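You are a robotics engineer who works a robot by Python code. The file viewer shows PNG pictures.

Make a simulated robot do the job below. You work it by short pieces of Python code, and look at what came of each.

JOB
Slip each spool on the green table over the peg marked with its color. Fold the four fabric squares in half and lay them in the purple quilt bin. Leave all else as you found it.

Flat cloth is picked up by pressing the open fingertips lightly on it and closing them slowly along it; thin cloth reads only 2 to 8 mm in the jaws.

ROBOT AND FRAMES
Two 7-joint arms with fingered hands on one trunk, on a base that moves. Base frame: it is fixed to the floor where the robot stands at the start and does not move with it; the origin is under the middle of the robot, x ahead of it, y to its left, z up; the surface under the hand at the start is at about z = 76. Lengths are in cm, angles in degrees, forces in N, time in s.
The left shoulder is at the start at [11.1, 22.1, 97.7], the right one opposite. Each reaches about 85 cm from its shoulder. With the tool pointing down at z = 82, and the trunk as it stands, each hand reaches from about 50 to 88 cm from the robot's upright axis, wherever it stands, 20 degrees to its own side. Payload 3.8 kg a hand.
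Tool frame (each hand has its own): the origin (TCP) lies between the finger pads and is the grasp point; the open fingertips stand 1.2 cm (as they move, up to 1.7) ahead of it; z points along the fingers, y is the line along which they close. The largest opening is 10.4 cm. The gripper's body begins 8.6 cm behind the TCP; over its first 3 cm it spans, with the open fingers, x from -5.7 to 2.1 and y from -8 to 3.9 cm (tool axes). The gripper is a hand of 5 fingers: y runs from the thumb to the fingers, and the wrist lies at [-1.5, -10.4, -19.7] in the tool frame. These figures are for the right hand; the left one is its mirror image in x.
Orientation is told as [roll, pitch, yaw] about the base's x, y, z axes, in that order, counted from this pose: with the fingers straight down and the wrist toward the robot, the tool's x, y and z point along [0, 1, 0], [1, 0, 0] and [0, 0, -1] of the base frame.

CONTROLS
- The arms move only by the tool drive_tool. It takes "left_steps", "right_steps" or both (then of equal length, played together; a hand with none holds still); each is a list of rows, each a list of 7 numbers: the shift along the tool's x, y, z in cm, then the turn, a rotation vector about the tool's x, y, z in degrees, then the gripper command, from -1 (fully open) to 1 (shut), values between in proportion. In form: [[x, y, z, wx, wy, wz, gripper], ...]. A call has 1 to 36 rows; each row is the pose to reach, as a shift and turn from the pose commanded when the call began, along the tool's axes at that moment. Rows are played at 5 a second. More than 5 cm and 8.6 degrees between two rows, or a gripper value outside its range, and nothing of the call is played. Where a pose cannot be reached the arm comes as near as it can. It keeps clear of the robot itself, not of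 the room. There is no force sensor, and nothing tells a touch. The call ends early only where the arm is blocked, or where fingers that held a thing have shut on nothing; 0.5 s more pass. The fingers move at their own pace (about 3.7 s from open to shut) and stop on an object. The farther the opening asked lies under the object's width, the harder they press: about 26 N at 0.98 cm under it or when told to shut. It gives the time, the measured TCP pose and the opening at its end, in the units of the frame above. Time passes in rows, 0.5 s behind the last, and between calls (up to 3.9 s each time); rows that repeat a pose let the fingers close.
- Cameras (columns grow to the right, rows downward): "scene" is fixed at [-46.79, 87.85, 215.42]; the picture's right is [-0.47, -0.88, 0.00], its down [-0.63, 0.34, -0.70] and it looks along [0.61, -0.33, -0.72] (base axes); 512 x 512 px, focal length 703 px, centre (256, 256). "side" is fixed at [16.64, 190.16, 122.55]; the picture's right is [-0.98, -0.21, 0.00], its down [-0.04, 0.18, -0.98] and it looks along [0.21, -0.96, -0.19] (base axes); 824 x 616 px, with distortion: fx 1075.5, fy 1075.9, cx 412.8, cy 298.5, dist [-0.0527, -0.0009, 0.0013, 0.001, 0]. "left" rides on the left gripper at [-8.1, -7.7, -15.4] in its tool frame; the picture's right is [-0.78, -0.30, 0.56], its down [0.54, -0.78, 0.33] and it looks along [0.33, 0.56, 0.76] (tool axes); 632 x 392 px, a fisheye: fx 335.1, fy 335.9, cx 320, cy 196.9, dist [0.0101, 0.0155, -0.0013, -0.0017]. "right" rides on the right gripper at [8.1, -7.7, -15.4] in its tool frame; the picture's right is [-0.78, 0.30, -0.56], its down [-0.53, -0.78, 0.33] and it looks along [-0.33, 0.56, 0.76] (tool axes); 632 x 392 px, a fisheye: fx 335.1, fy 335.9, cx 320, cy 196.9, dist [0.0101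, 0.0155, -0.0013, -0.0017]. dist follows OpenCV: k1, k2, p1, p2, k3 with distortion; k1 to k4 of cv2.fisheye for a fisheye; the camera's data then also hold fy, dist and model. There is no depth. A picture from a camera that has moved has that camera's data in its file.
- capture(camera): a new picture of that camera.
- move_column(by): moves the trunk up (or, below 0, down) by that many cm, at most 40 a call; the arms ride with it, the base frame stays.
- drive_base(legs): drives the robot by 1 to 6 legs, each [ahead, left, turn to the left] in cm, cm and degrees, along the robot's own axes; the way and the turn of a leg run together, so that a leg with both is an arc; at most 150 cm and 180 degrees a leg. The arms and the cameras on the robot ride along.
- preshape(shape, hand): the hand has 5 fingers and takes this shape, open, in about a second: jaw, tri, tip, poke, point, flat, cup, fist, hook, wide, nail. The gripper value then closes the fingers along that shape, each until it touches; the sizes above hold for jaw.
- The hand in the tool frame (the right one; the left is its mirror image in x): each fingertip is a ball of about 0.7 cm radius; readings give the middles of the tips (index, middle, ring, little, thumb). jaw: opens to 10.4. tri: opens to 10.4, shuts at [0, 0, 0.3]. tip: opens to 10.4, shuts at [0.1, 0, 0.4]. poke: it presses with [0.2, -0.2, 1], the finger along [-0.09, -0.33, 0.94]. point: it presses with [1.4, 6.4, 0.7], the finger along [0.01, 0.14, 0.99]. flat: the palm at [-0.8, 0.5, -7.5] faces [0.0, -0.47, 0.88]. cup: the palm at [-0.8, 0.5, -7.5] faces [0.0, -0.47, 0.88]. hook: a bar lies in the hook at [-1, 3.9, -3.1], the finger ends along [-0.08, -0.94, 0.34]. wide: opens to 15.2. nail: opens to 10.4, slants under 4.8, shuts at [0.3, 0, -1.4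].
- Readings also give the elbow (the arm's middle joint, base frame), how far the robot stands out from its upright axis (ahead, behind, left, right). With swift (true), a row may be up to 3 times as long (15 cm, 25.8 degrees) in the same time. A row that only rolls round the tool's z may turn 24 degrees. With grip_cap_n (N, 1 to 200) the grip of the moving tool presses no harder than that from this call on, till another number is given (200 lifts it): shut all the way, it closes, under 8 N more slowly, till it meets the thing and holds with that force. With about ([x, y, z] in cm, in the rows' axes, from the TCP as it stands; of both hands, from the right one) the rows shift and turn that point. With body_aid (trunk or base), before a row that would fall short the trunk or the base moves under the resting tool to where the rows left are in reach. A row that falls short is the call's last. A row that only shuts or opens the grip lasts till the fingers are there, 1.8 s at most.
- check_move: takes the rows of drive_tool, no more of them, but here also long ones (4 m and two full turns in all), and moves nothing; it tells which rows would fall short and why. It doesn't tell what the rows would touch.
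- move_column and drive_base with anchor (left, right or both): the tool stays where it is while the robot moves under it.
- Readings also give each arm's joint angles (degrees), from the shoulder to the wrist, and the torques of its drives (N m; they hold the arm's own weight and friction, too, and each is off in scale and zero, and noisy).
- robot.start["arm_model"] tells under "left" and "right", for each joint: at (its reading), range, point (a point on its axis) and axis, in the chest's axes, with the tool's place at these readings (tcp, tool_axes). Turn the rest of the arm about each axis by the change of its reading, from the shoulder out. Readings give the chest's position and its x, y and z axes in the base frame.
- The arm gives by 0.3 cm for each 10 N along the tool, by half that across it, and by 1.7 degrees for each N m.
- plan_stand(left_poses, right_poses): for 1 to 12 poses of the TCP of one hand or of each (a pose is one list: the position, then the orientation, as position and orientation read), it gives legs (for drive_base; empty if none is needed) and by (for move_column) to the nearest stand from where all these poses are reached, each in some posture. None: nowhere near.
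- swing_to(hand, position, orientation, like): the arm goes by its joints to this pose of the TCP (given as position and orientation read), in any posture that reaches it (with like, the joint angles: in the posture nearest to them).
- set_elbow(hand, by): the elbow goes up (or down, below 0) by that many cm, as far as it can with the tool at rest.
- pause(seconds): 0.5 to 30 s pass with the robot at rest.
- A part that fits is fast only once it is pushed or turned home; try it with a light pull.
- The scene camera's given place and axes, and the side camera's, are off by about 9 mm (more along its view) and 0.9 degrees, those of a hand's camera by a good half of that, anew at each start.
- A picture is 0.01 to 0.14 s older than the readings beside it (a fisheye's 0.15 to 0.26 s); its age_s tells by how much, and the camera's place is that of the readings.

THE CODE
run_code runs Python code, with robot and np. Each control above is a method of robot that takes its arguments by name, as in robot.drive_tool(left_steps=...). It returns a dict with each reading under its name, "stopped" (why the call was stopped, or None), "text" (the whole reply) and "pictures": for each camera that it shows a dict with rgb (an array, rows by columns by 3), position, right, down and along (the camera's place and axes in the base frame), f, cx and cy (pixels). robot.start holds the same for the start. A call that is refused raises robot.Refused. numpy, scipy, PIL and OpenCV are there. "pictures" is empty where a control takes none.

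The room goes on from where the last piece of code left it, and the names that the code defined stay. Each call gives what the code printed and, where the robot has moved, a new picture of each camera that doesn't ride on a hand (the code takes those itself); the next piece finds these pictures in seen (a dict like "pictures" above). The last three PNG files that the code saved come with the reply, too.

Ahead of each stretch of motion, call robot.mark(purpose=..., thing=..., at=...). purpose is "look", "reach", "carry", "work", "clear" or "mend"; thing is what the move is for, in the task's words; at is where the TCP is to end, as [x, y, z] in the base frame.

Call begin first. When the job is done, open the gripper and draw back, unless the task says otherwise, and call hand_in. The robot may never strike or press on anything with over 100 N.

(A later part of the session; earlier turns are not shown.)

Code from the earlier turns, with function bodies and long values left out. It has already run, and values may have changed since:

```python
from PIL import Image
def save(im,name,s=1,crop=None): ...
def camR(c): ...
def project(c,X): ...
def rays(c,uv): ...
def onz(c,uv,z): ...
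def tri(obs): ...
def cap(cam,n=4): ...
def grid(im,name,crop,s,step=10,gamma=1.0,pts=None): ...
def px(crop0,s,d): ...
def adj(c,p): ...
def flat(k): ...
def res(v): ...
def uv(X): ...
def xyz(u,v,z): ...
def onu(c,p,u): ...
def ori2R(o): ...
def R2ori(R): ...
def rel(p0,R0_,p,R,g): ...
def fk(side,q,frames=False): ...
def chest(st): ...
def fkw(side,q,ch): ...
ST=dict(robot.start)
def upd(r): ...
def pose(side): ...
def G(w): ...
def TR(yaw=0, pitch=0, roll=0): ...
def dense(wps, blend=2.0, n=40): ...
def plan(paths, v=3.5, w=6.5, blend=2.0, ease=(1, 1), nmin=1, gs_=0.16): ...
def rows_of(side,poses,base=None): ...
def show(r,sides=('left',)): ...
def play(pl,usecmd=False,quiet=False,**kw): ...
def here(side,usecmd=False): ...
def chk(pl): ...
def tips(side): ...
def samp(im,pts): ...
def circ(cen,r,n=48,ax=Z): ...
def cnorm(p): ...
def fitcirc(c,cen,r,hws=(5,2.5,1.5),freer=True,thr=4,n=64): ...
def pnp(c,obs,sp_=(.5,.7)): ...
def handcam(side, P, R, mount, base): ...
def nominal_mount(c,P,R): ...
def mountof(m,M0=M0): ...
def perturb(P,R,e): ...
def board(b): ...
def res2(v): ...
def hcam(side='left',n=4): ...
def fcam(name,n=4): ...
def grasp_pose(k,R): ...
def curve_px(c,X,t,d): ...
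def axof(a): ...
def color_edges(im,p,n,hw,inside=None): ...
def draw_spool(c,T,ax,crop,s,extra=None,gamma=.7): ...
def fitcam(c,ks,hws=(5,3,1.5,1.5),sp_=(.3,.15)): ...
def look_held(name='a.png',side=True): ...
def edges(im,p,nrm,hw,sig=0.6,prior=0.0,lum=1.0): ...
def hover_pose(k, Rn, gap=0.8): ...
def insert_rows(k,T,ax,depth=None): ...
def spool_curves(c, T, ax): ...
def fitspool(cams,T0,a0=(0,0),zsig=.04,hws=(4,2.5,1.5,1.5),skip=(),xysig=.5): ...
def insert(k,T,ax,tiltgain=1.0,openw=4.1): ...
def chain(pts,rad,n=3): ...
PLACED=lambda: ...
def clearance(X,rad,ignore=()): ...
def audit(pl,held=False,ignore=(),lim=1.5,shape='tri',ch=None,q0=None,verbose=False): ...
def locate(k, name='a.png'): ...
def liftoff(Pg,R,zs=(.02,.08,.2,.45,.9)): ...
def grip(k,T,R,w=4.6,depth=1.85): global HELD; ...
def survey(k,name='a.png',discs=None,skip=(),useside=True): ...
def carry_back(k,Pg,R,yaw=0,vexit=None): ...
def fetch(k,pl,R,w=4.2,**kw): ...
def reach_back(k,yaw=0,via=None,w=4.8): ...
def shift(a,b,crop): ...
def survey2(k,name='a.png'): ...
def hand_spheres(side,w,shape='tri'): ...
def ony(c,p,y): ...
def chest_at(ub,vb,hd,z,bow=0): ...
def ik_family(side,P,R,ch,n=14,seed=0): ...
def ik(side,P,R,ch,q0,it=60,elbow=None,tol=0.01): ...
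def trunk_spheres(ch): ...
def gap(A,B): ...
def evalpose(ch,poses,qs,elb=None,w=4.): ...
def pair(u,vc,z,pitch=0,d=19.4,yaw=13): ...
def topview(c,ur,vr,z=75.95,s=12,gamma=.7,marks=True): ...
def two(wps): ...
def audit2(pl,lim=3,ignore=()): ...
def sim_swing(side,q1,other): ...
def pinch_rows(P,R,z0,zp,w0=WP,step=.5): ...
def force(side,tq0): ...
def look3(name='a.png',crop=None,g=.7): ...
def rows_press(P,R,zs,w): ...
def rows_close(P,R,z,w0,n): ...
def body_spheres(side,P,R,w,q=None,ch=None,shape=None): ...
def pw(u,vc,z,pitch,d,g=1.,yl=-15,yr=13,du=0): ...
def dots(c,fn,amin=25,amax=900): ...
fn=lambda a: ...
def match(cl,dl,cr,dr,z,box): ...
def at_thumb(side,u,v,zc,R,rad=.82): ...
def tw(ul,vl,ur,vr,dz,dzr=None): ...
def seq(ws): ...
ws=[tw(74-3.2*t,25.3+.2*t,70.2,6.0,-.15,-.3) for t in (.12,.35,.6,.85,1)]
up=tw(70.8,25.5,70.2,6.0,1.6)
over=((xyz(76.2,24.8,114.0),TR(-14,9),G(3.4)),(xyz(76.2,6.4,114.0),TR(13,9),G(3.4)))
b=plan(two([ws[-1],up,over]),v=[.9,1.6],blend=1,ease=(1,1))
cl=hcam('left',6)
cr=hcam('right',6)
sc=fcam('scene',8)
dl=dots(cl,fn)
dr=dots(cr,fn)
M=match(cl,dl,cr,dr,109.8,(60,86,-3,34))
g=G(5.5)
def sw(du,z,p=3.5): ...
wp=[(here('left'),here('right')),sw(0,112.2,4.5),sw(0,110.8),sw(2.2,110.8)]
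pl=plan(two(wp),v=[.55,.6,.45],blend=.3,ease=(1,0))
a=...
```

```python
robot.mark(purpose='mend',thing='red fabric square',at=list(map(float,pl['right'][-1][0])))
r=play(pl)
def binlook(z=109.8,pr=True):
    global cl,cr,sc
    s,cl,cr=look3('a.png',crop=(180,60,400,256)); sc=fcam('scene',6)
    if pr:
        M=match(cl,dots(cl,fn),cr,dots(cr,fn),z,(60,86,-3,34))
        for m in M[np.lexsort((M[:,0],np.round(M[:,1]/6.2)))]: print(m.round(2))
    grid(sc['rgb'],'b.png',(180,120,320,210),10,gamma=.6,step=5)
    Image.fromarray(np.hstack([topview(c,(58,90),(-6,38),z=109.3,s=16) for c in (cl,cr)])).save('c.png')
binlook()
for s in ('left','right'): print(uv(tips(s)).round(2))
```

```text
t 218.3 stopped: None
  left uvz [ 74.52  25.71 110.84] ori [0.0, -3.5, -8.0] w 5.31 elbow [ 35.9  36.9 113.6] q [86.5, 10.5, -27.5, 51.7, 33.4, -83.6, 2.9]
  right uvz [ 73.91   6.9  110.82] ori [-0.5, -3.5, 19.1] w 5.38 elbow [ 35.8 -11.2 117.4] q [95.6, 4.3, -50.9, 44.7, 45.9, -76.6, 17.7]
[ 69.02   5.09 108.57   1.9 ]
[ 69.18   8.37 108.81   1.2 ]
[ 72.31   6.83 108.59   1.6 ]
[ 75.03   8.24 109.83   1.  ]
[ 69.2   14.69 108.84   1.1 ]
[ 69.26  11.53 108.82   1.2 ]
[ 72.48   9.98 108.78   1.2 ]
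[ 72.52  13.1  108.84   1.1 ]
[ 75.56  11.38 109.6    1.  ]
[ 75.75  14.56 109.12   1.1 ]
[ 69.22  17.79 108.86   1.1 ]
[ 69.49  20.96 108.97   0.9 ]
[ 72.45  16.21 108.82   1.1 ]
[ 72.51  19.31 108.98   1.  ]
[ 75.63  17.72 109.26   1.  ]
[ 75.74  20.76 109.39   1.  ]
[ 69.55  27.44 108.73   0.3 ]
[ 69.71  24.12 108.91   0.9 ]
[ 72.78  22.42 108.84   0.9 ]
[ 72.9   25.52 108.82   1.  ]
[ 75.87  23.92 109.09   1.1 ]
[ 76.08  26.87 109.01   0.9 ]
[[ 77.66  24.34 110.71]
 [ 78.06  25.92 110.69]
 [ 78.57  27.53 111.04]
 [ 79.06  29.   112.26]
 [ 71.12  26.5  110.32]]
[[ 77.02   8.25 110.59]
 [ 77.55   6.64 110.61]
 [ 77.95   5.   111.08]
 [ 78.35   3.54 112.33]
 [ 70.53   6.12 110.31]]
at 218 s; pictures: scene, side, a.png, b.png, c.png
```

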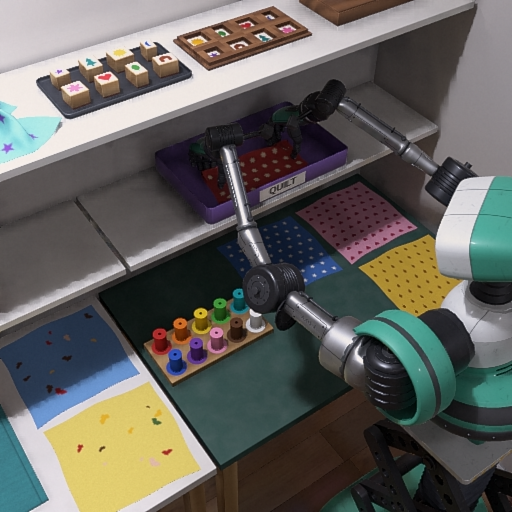

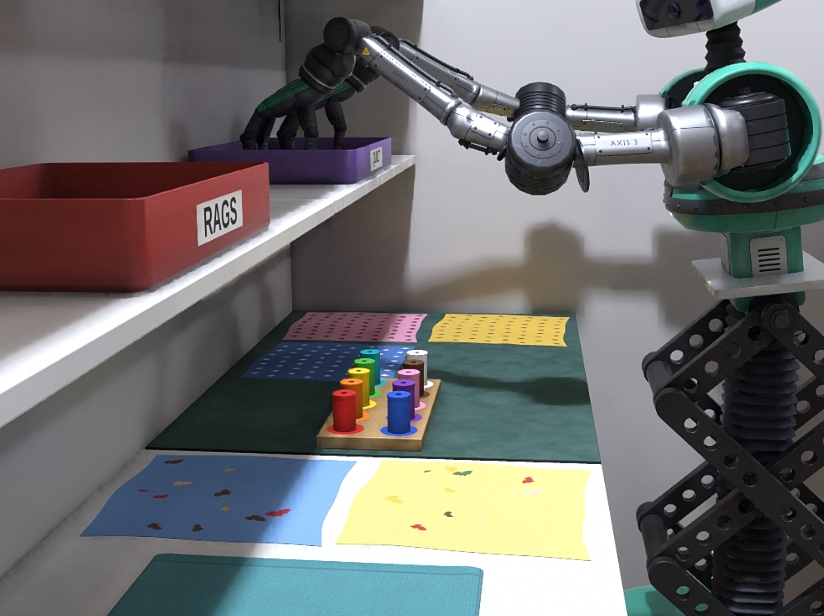

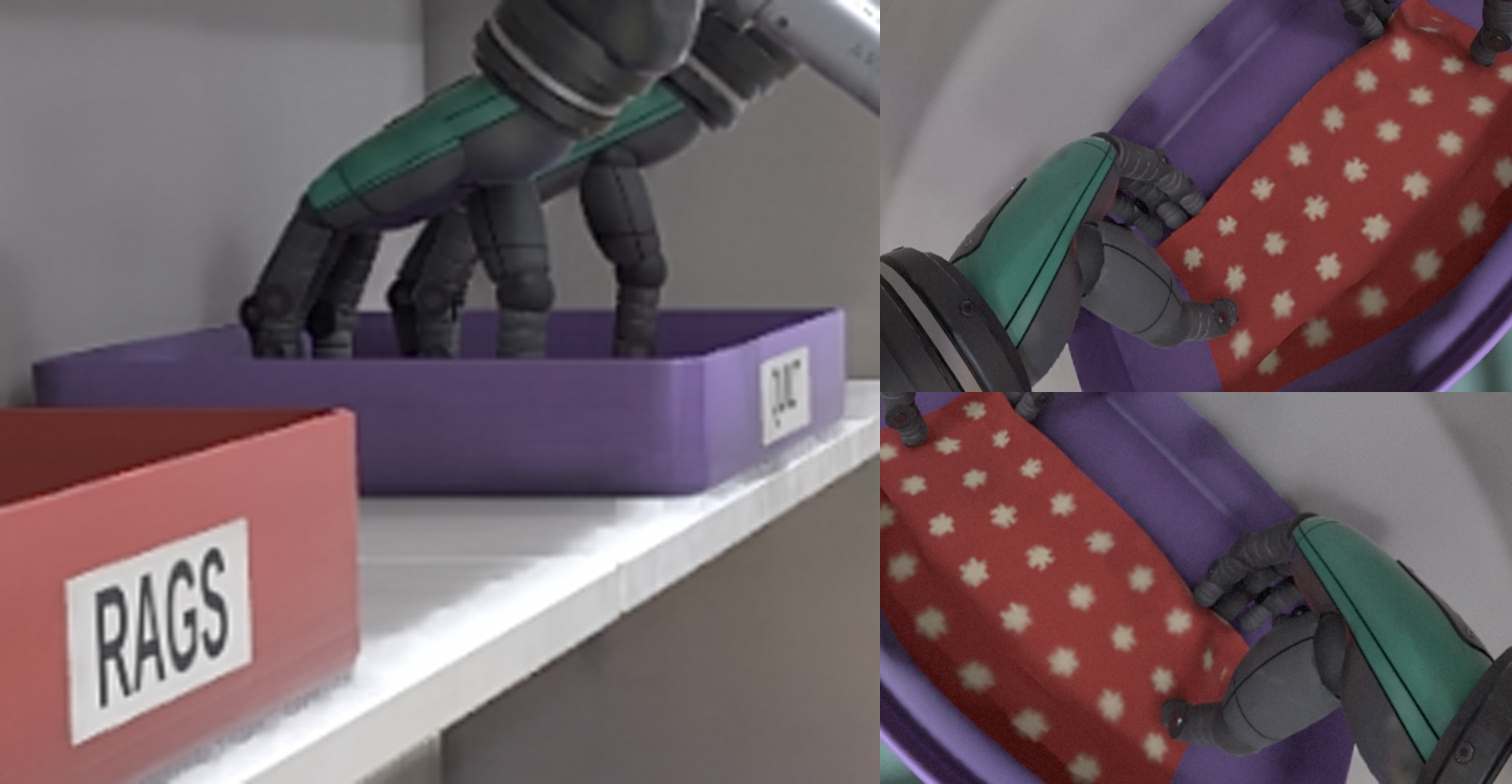

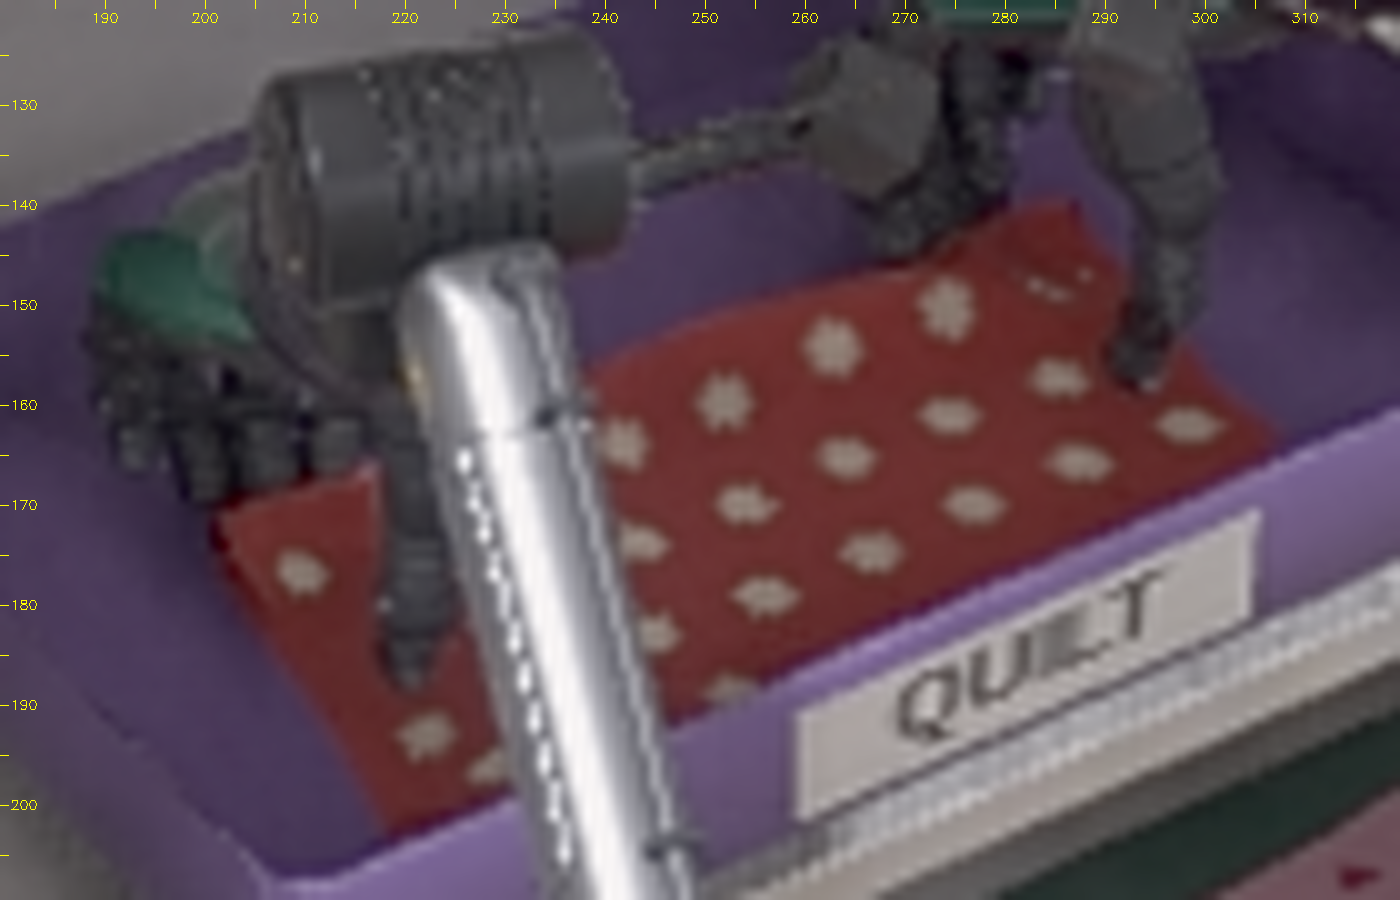

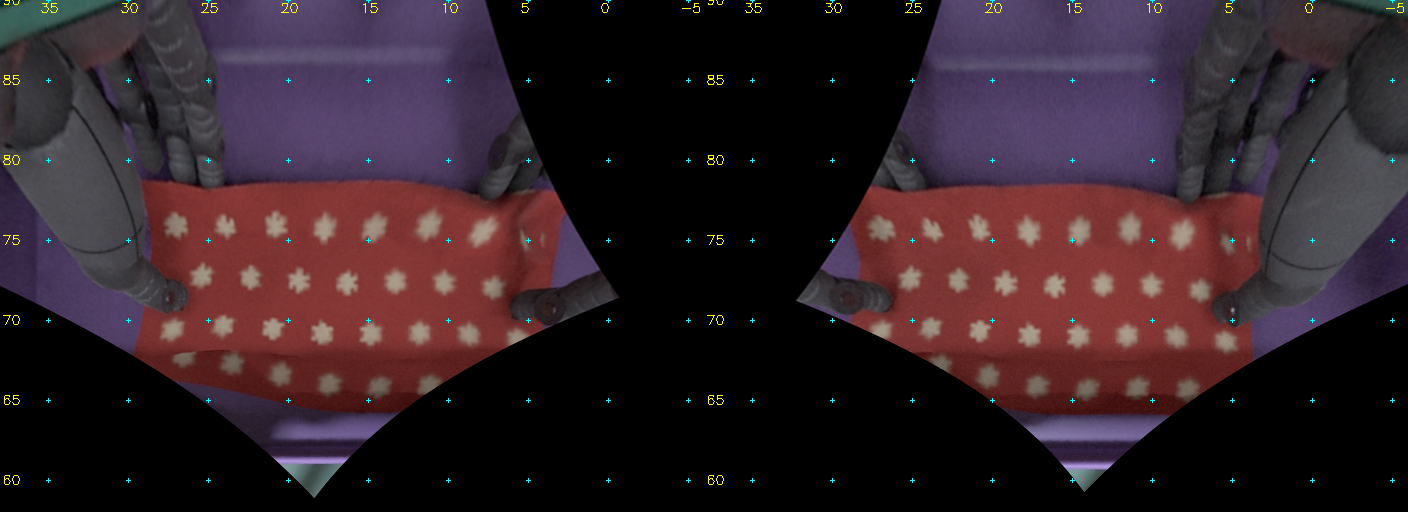

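```python
show({'time_s':ST.get('time_s'),'stopped':None},('left','right'))
cl=hcam('left',6); cr=hcam('right',6)
grid(cl['rgb'],'a.png',(250,0,632,392),3,gamma=.8,step=10)
grid(cr['rgb'],'b.png',(0,0,400,392),3,gamma=.8,step=10)
s=fcam('side',6); grid(s['rgb'],'c.png',(200,60,400,190),7,gamma=.6,step=5,pts=np.vstack([project(s,tips('left')),project(s,tips('right'))]))
M=match(cl,dots(cl,fn),cr,dots(cr,fn),109.5,(60,86,-3,34))
for m in M[np.lexsort((M[:,0],np.round(M[:,1]/6.2)))]: print(m.round(2))
```

```text
t 218.3 stopped: None
  left uvz [ 74.52  25.71 110.84] ori [0.0, -3.5, -8.0] w 5.31 elbow [ 35.9  36.9 113.6] q [86.5, 10.5, -27.5, 51.7, 33.4, -83.6, 2.9]
  right uvz [ 73.91   6.9  110.82] ori [-0.5, -3.5, 19.1] w 5.38 elbow [ 35.8 -11.2 117.4] q [95.6, 4.3, -50.9, 44.7, 45.9, -76.6, 17.7]
[ 69.03   5.1  108.58   1.8 ]
[ 69.18   8.37 108.81   1.1 ]
[ 72.23   6.94 108.76   1.4 ]
[ 75.01   8.26 109.85   1.  ]
[ 69.2   14.69 108.84   1.  ]
[ 69.27  11.53 108.82   1.1 ]
[ 72.48   9.98 108.79   1.1 ]
[ 72.52  13.09 108.82   1.1 ]
[ 75.56  11.38 109.6    1.  ]
[ 75.75  14.55 109.12   1.1 ]
[ 69.22  17.79 108.88   1.  ]
[ 69.49  20.96 108.97   0.9 ]
[ 72.44  16.2  108.83   1.1 ]
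[ 72.5   19.31 108.99   1.  ]
[ 75.61  17.72 109.29   1.  ]
[ 75.73  20.76 109.4    1.1 ]
[ 69.54  27.42 108.76   0.4 ]
[ 69.72  24.13 108.89   0.8 ]
[ 72.77  22.42 108.86   1.  ]
[ 72.92  25.53 108.79   0.9 ]
[ 75.88  23.93 109.07   1.1 ]
[ 76.15  26.9  108.92   0.9 ]
at 218 s; pictures: a.png, b.png, c.png
```

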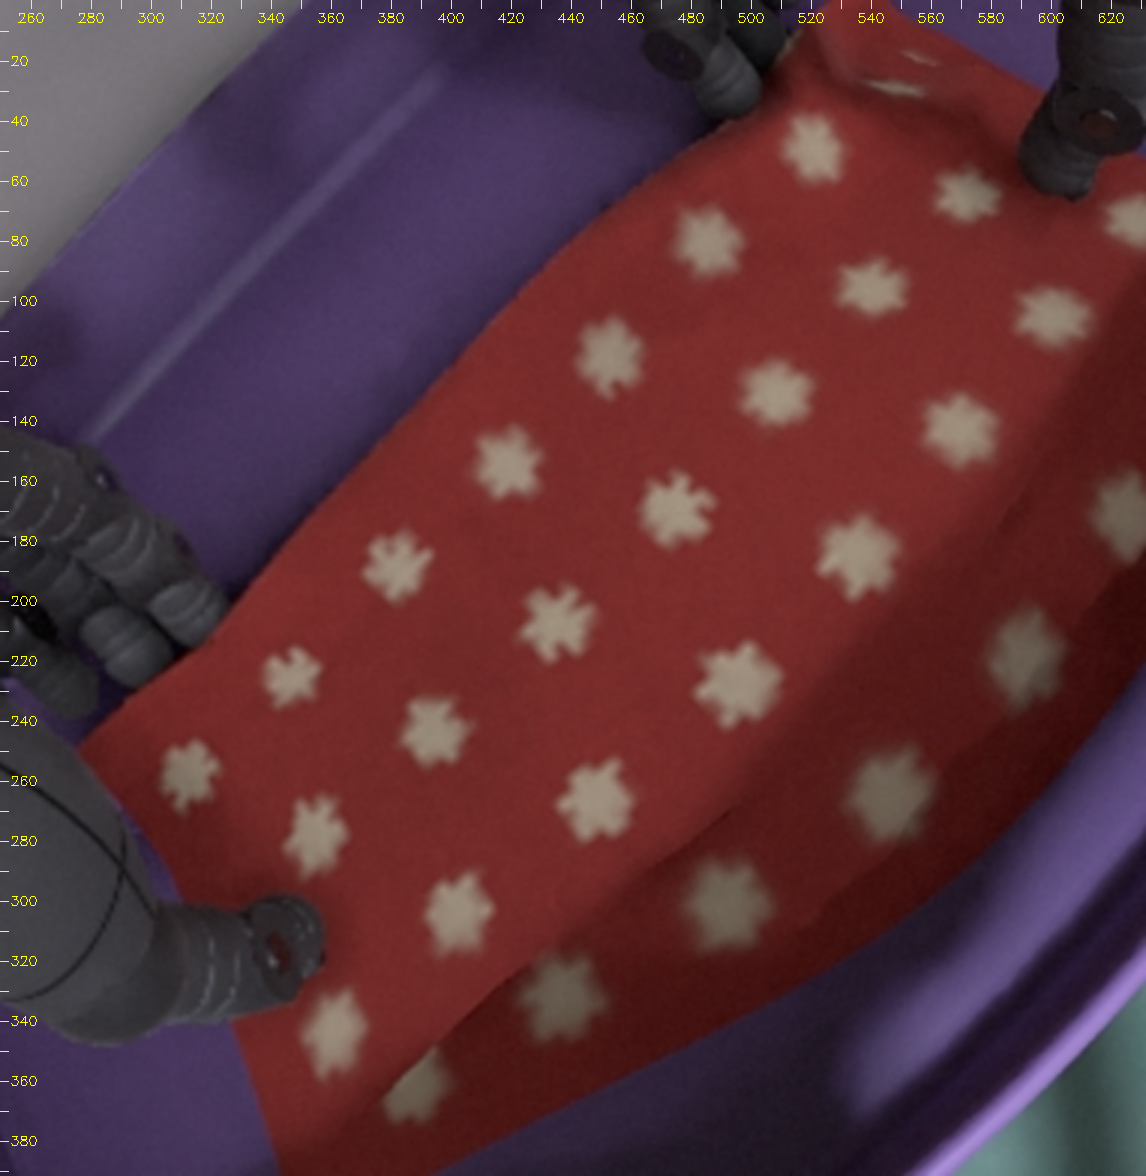

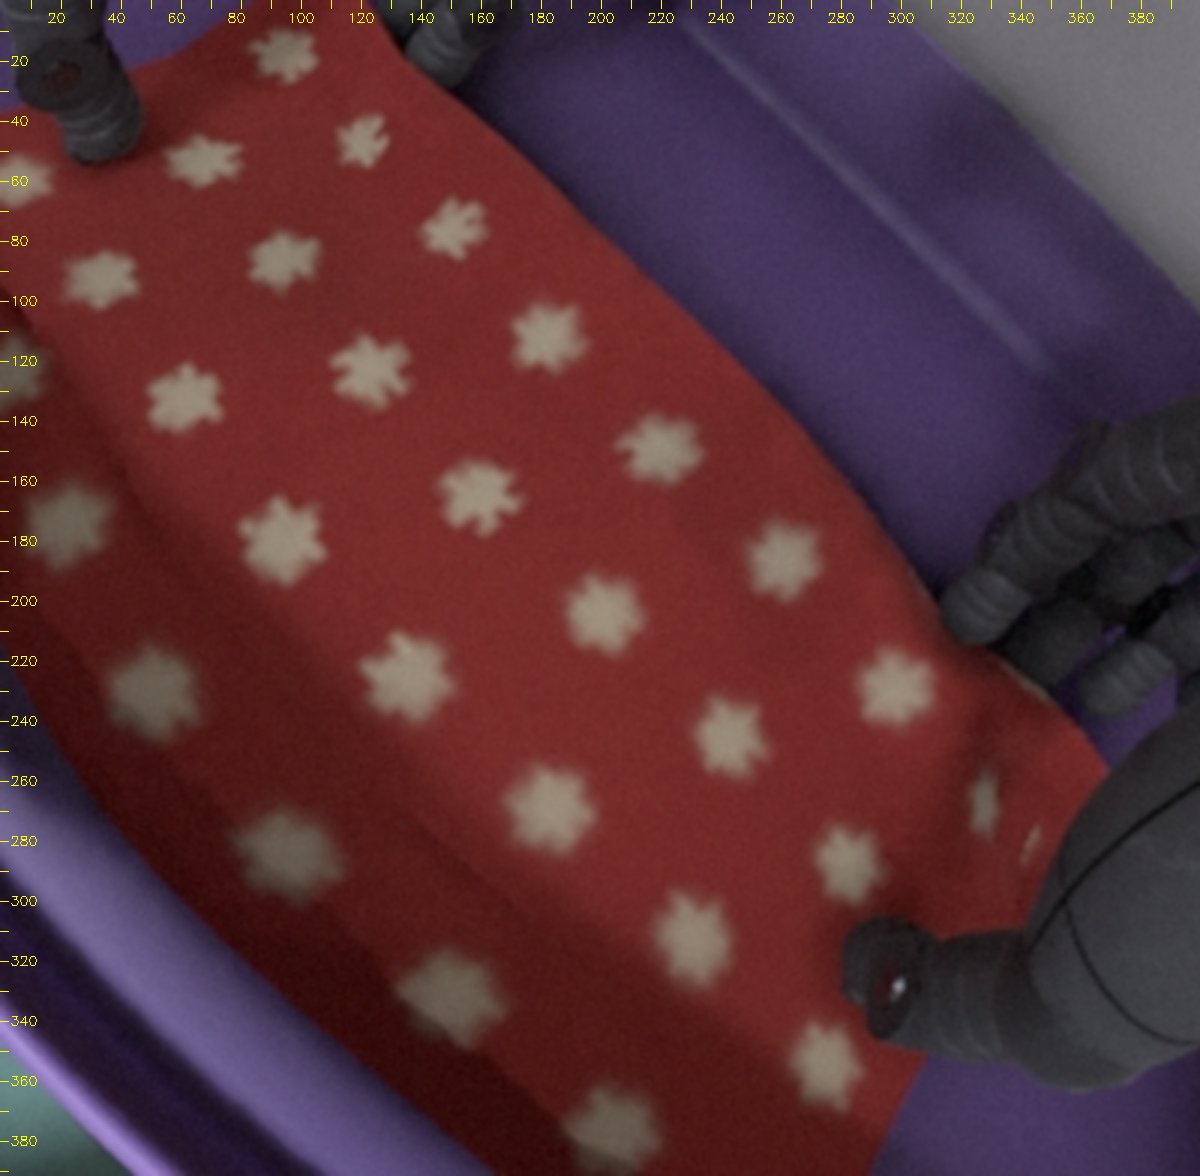

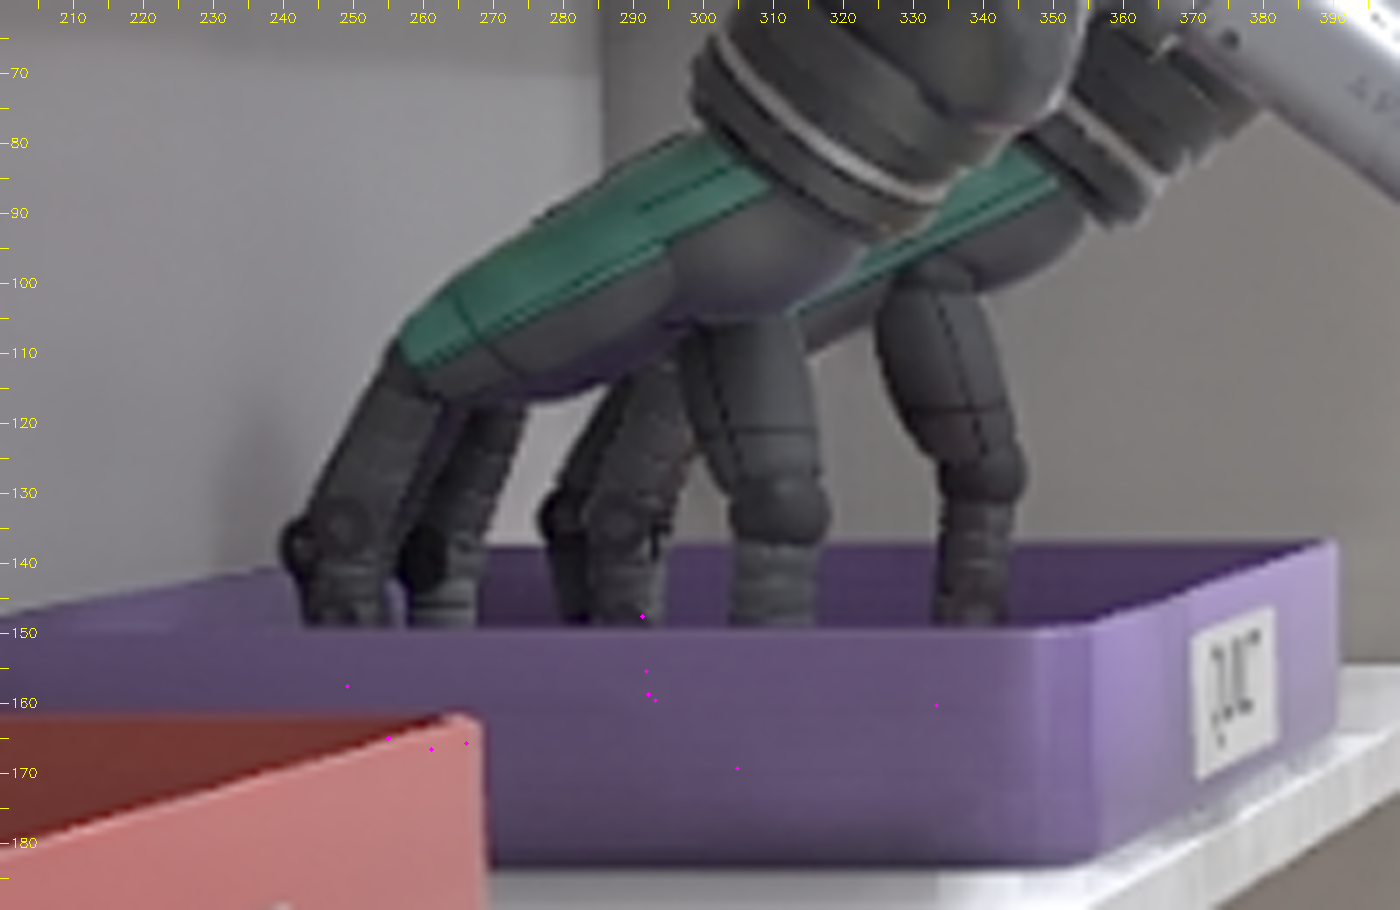

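```python
r=play(seq([sw(d,110.8) for d in (2.55,3.0,3.45,3.9,4.35,4.7)]),usecmd=True)
binlook(109.6)
for s in ('left','right'): print(uv(tips(s)).round(2))
```

```text
t 220.0 stopped: None
  left uvz [ 72.02  25.61 110.83] ori [0.0, -3.4, -8.1] w 5.31 elbow [ 35.3  38.3 111.3] q [81.7, 13.2, -26.9, 62.9, 33.7, -88.4, 6.2]
  right uvz [ 71.45   6.92 110.76] ori [-0.4, -3.5, 19.1] w 5.38 elbow [ 35.8 -13.8 116. ] q [92.7, 9.5, -52.6, 57.1, 47.0, -80.4, 23.3]
[ 70.15   7.11 109.04   0.7 ]
[ 72.77   8.47 110.32   0.7 ]
[ 70.48  10.12 108.97   0.7 ]
[ 70.53  13.18 108.96   0.7 ]
[ 73.4   11.52 110.     0.7 ]
[ 73.65  14.62 109.48   0.9 ]
[ 70.46  16.23 108.93   0.6 ]
[ 70.52  19.31 109.12   0.7 ]
[ 73.55  17.73 109.56   0.9 ]
[ 73.7   20.72 109.59   0.8 ]
[ 70.81  22.35 108.9    0.6 ]
[ 70.97  25.46 108.86   0.7 ]
[ 73.93  23.84 108.92   0.8 ]
[ 74.2   26.93 108.87   1.1 ]
[[ 75.17  24.23 110.69]
 [ 75.56  25.82 110.67]
 [ 76.08  27.43 111.03]
 [ 76.57  28.89 112.25]
 [ 68.63  26.4  110.31]]
[[ 74.57   8.27 110.53]
 [ 75.1    6.65 110.55]
 [ 75.5    5.02 111.01]
 [ 75.9    3.56 112.26]
 [ 68.08   6.14 110.25]]
at 220 s; pictures: scene, side, a.png, b.png, c.png
```

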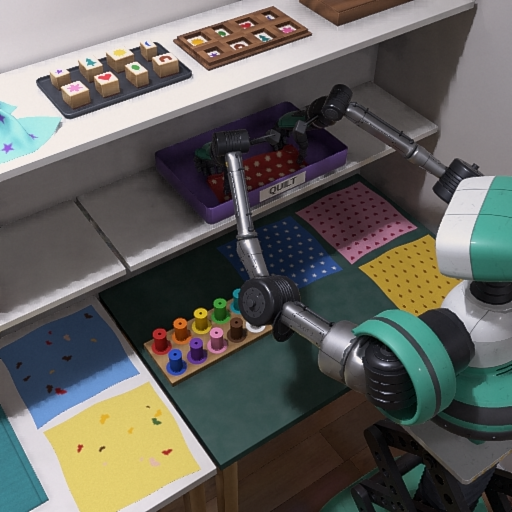

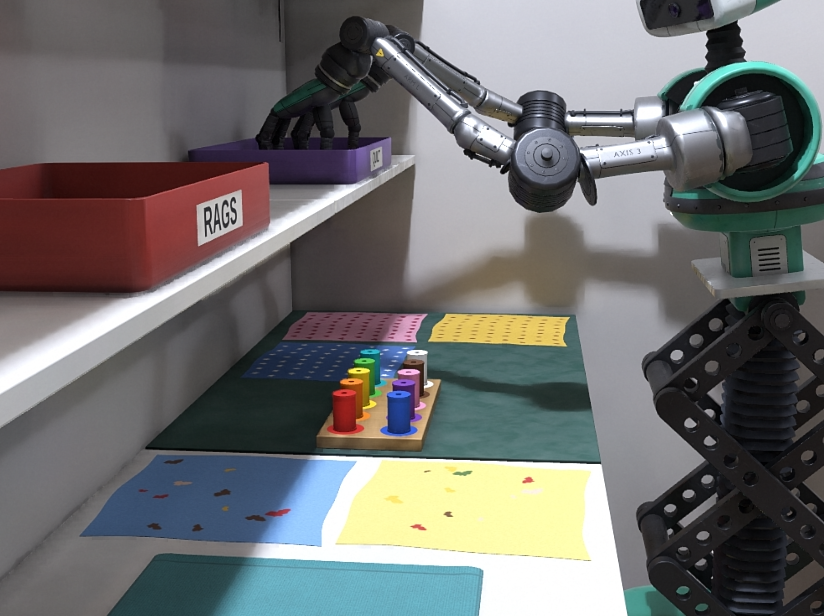

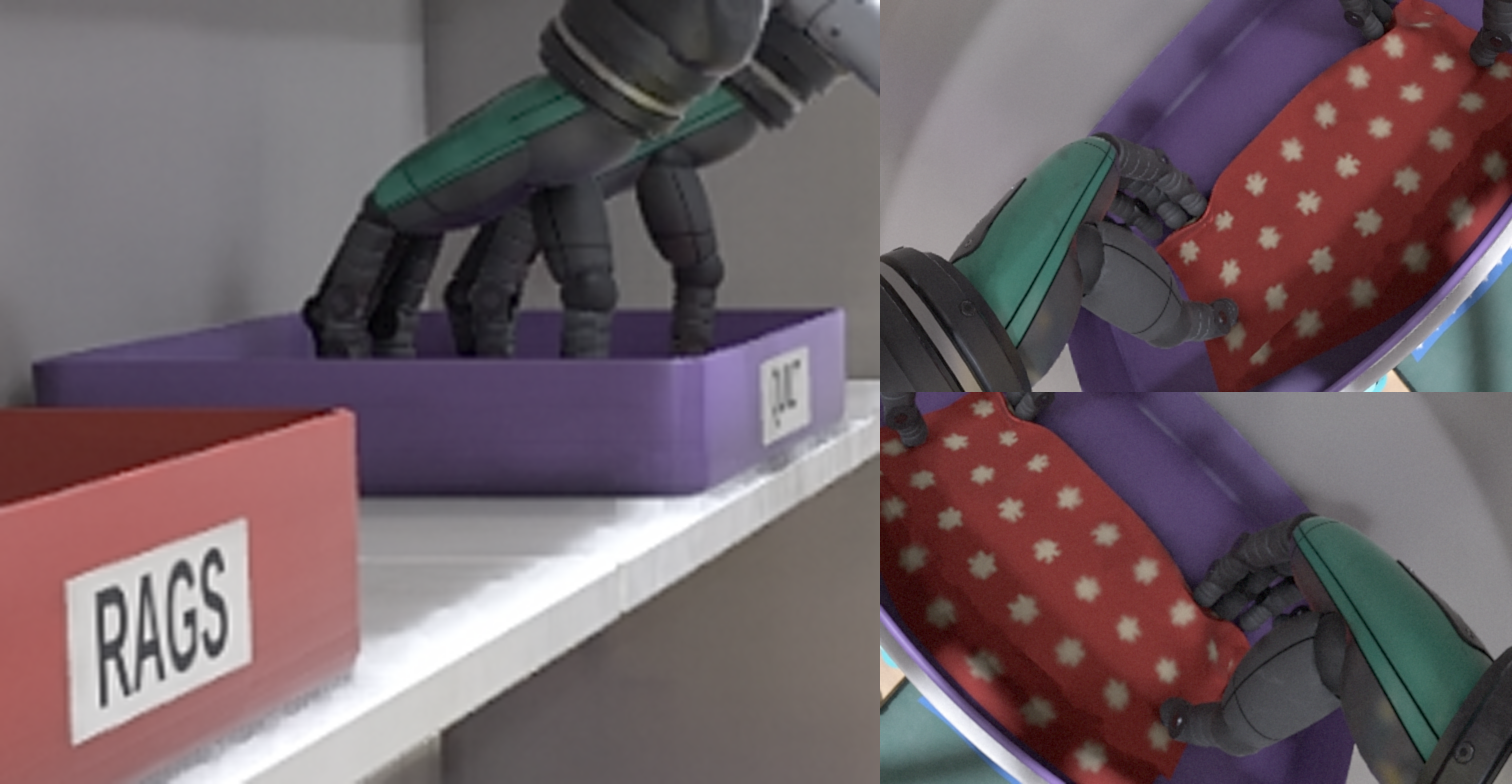

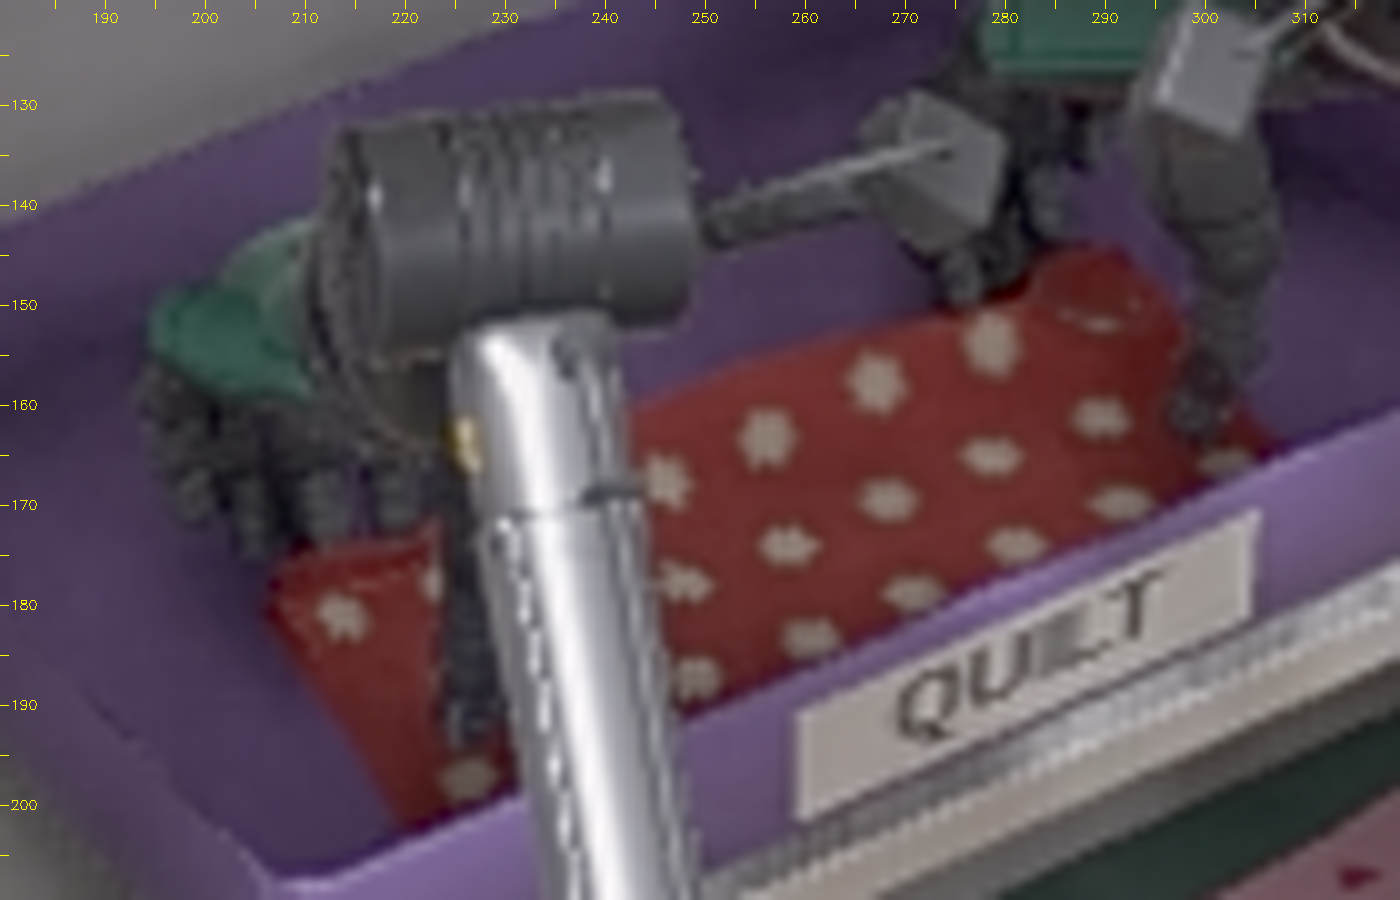

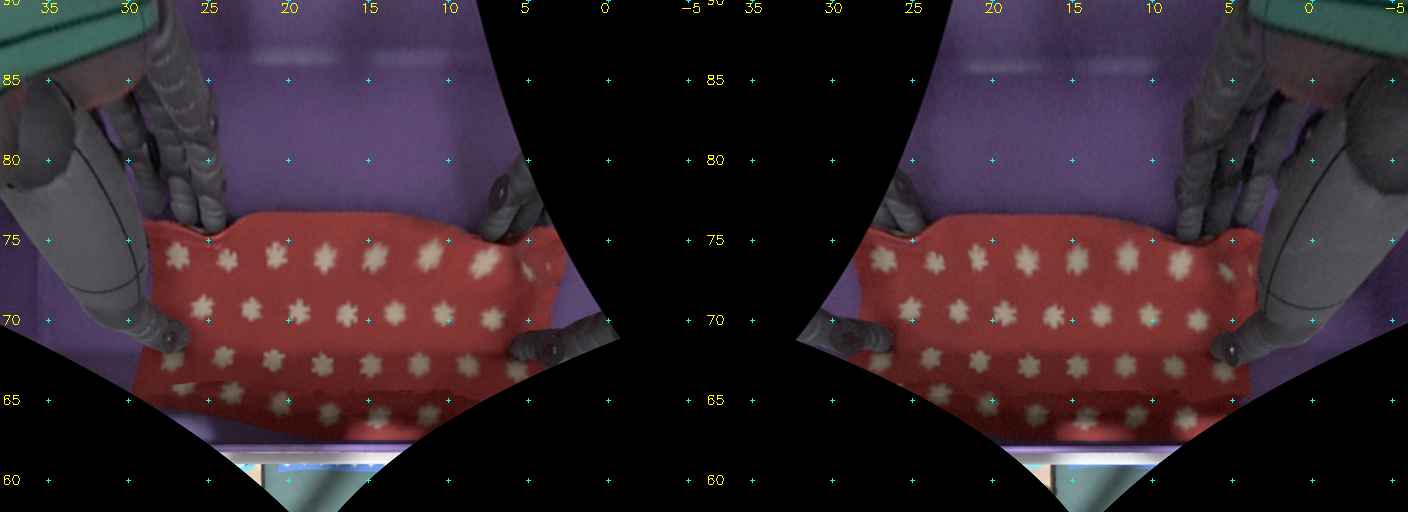

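```python
def sw2(d,z=110.8,p=3.5):
    w=5.5-d; a=sw(4.7+d/2*.97,z,p); return tuple((x[0],x[1],G(w)) for x in a)
r=play(seq([sw2(d) for d in (.45,.9,1.35,1.7)]),usecmd=True)
binlook(109.6)
for s in ('left','right'): print(uv(tips(s)).round(2))
```

```text
t 221.3 stopped: None
  left uvz [ 71.2   25.7  110.79] ori [0.0, -3.3, -8.1] w 3.84 elbow [ 35.1  38.8 110.7] q [80.3, 14.1, -26.6, 66.1, 33.8, -89.9, 7.1]
  right uvz [ 70.68   6.87 110.81] ori [-0.4, -3.5, 19.1] w 3.68 elbow [ 35.7 -14.5 115.5] q [91.9, 10.9, -52.5, 60.5, 46.9, -81.8, 24.6]
[ 69.82   7.16 108.95   0.6 ]
[ 71.8    8.62 110.44   0.6 ]
[ 69.71  13.15 108.97   0.7 ]
[ 69.88  10.09 108.99   0.6 ]
[ 72.    11.62 110.54   0.6 ]
[ 72.23  14.76 110.21   0.7 ]
[ 69.17  19.26 109.12   0.6 ]
[ 69.39  16.19 108.98   0.7 ]
[ 72.12  17.9  109.96   0.8 ]
[ 72.17  20.89 109.65   0.7 ]
[ 69.24  22.31 108.95   0.5 ]
[ 72.28  23.99 108.92   0.8 ]
[[ 73.55  24.49 110.6 ]
 [ 74.25  26.09 110.54]
 [ 74.26  27.81 110.91]
 [ 74.65  29.23 112.15]
 [ 68.92  26.33 110.32]]
[[ 73.1    7.95 110.51]
 [ 73.44   6.36 110.52]
 [ 73.72   4.8  110.95]
 [ 74.21   3.37 112.17]
 [ 68.21   6.21 110.32]]
at 221 s; pictures: scene, side, a.png, b.png, c.png
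```

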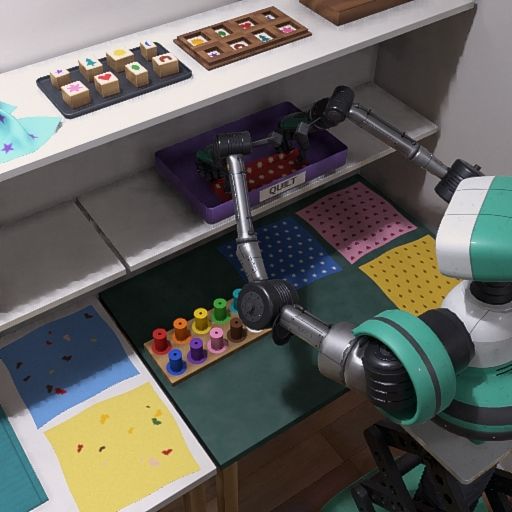

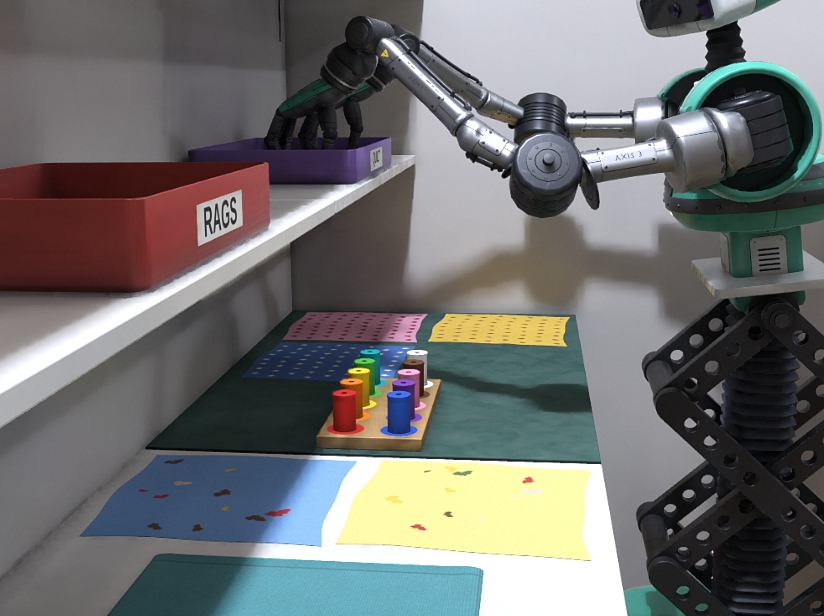

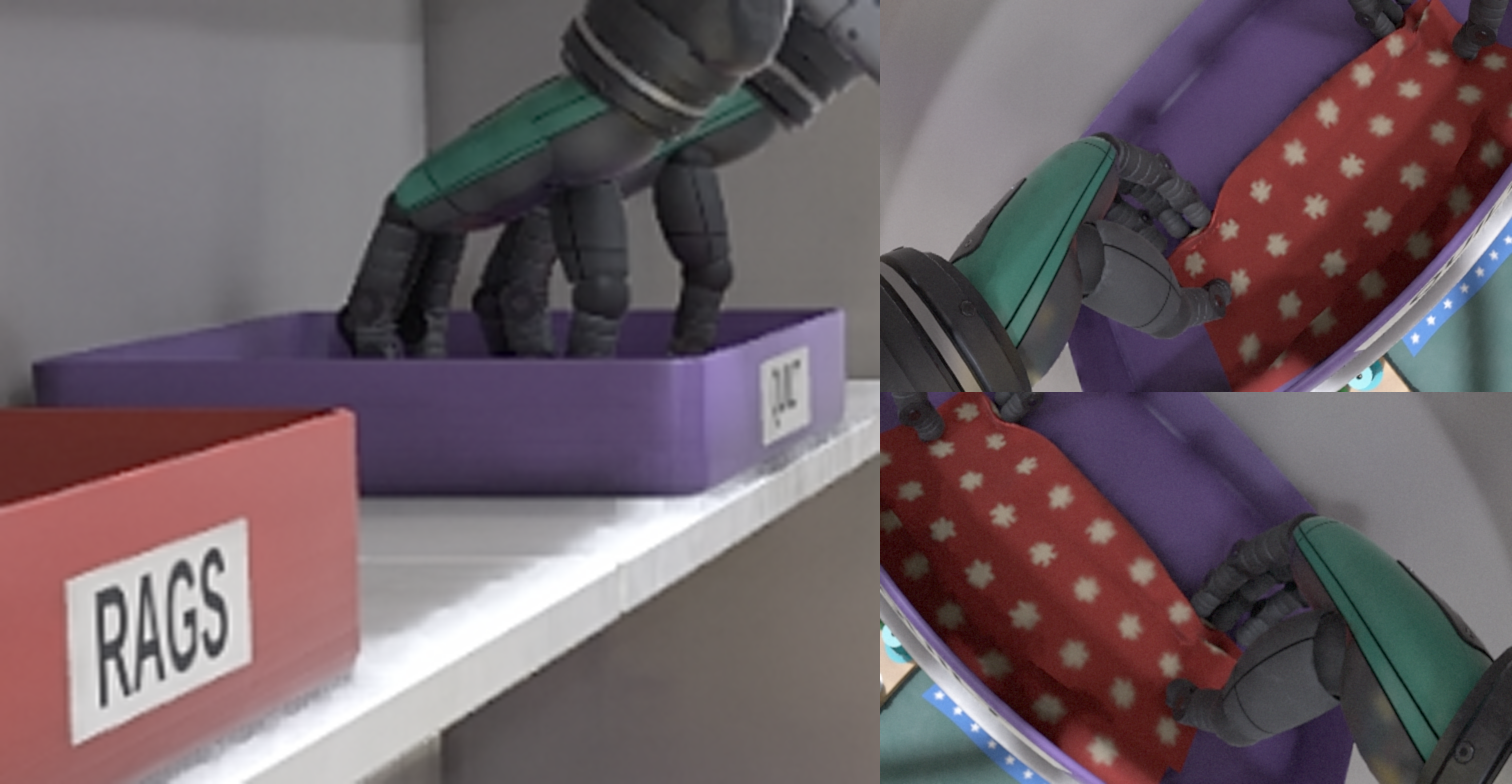

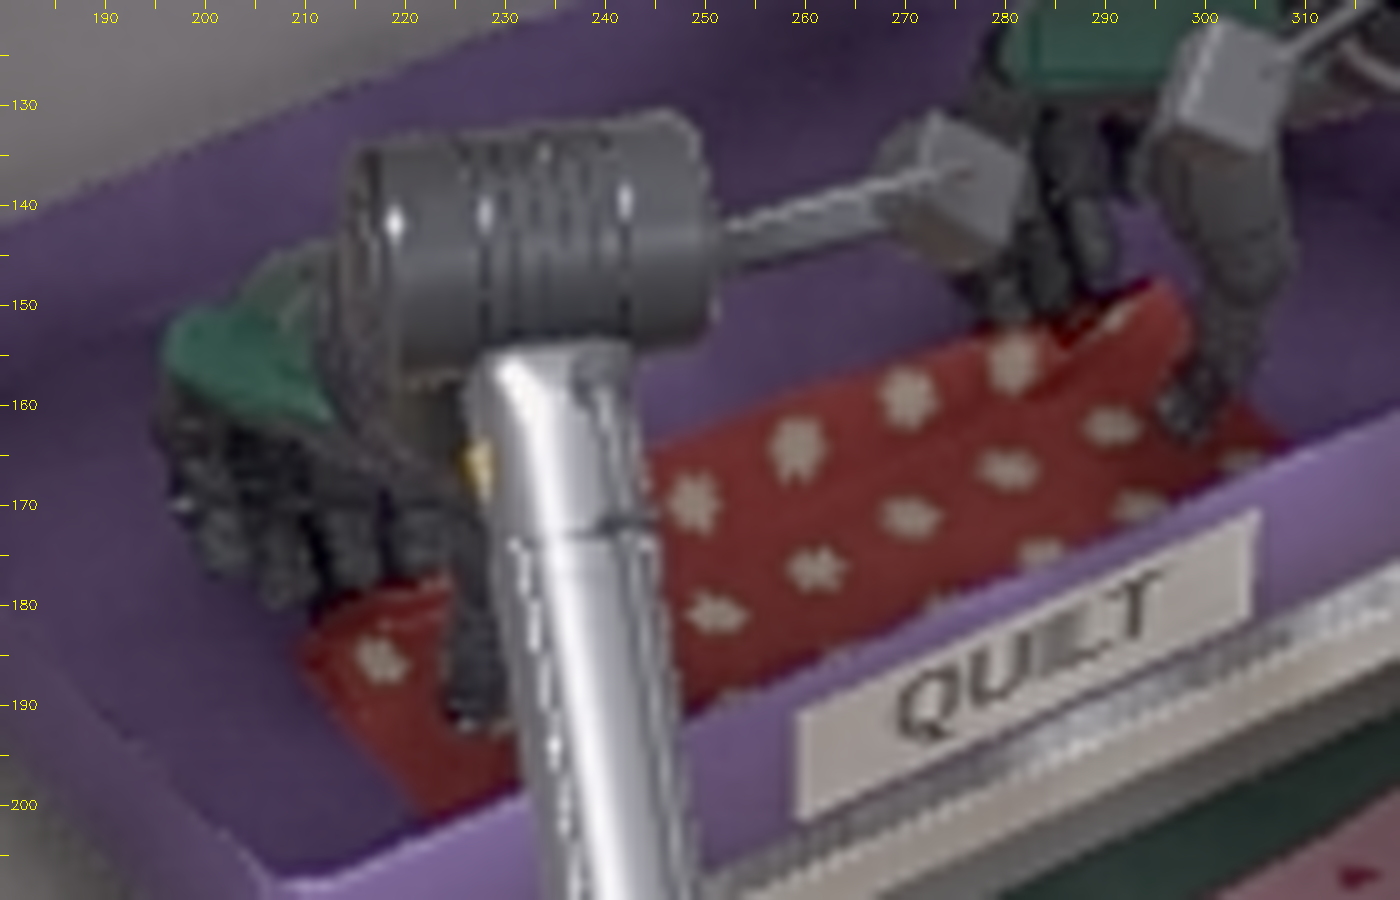

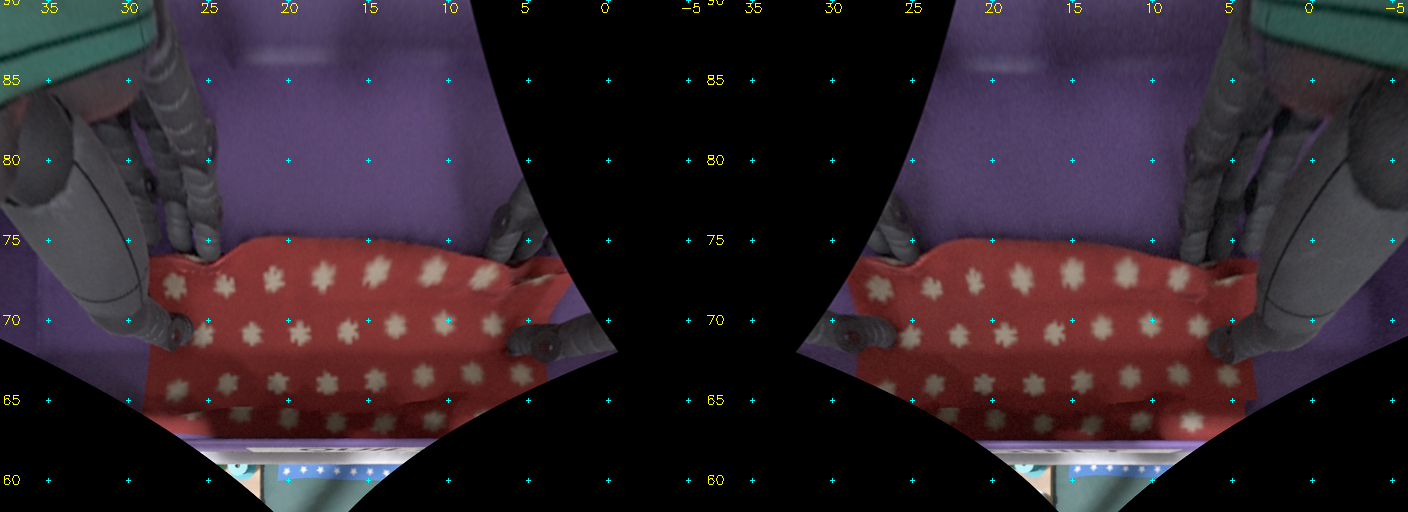

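```python
def sw3(d,z=110.8,p=3.5,w=3.8,dl=1.):
    return ((xyz(71.2-d*dl,25.6,z),TR(-14,p),G(w)),(xyz(70.6-d,7.0,z),TR(13,p),G(w)))
pl=seq([sw3(d,dl=.8) for d in (.4,.85,1.3,1.7)]); audit2(pl,2.5)
r=play(pl,usecmd=True)
binlook(109.6)
grid(cl['rgb'],'a.png',(250,0,632,392),3,gamma=.55,step=10)
grid(cr['rgb'],'b.png',(0,0,400,392),3,gamma=.55,step=10)
Image.fromarray(np.hstack([topview(c,(58,80),(-2,34),z=109.3,s=20,gamma=.5) for c in (cl,cr)])).save('c.png')
```

```text
4 rows; ik err 0.0 {'l:shelf': (0.9, 3), 'l:binF': (2.4, 3), 'l:binfloor': (0.6, 3), 'r:shelf': (0.9, 3), 'r:binF': (1.6, 3), 'r:binfloor': (0.6, 3), 'arms': (2.2, 0)}
   left q min [ 78.  14. -27.  67.  34. -92.   8.] max [ 80.  15. -26.  71.  34. -90.   9.] elbow end [ 35.  39. 110.]
   right q min [ 90.  11. -52.  62.  47. -84.  26.] max [ 91.  13. -52.  67.  47. -82.  28.] elbow end [ 35. -16. 115.]
t 222.6 stopped: None
  left uvz [ 69.91  25.63 110.81] ori [0.0, -3.3, -8.1] w 3.77 elbow [ 34.8  39.3 109.7] q [78.4, 15.2, -26.2, 70.8, 34.0, -92.0, 8.5]
  right uvz [ 68.93   6.9  110.79] ori [-0.4, -3.5, 19.1] w 3.79 elbow [ 35.5 -15.7 114.7] q [90.1, 13.3, -52.2, 67.3, 46.7, -84.3, 27.4]
[ 63.24   7.24 109.31   1.4 ]
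[ 69.79   8.76 110.38   1.1 ]
[ 63.05  10.54 109.77   0.9 ]
[ 70.52  11.73 110.51   1.3 ]
[ 70.88  14.8  110.23   1.4 ]
[ 70.82  17.87 110.01   1.4 ]
[ 70.91  20.83 109.69   1.5 ]
at 223 s; pictures: scene, side, a.png, b.png, c.png
```

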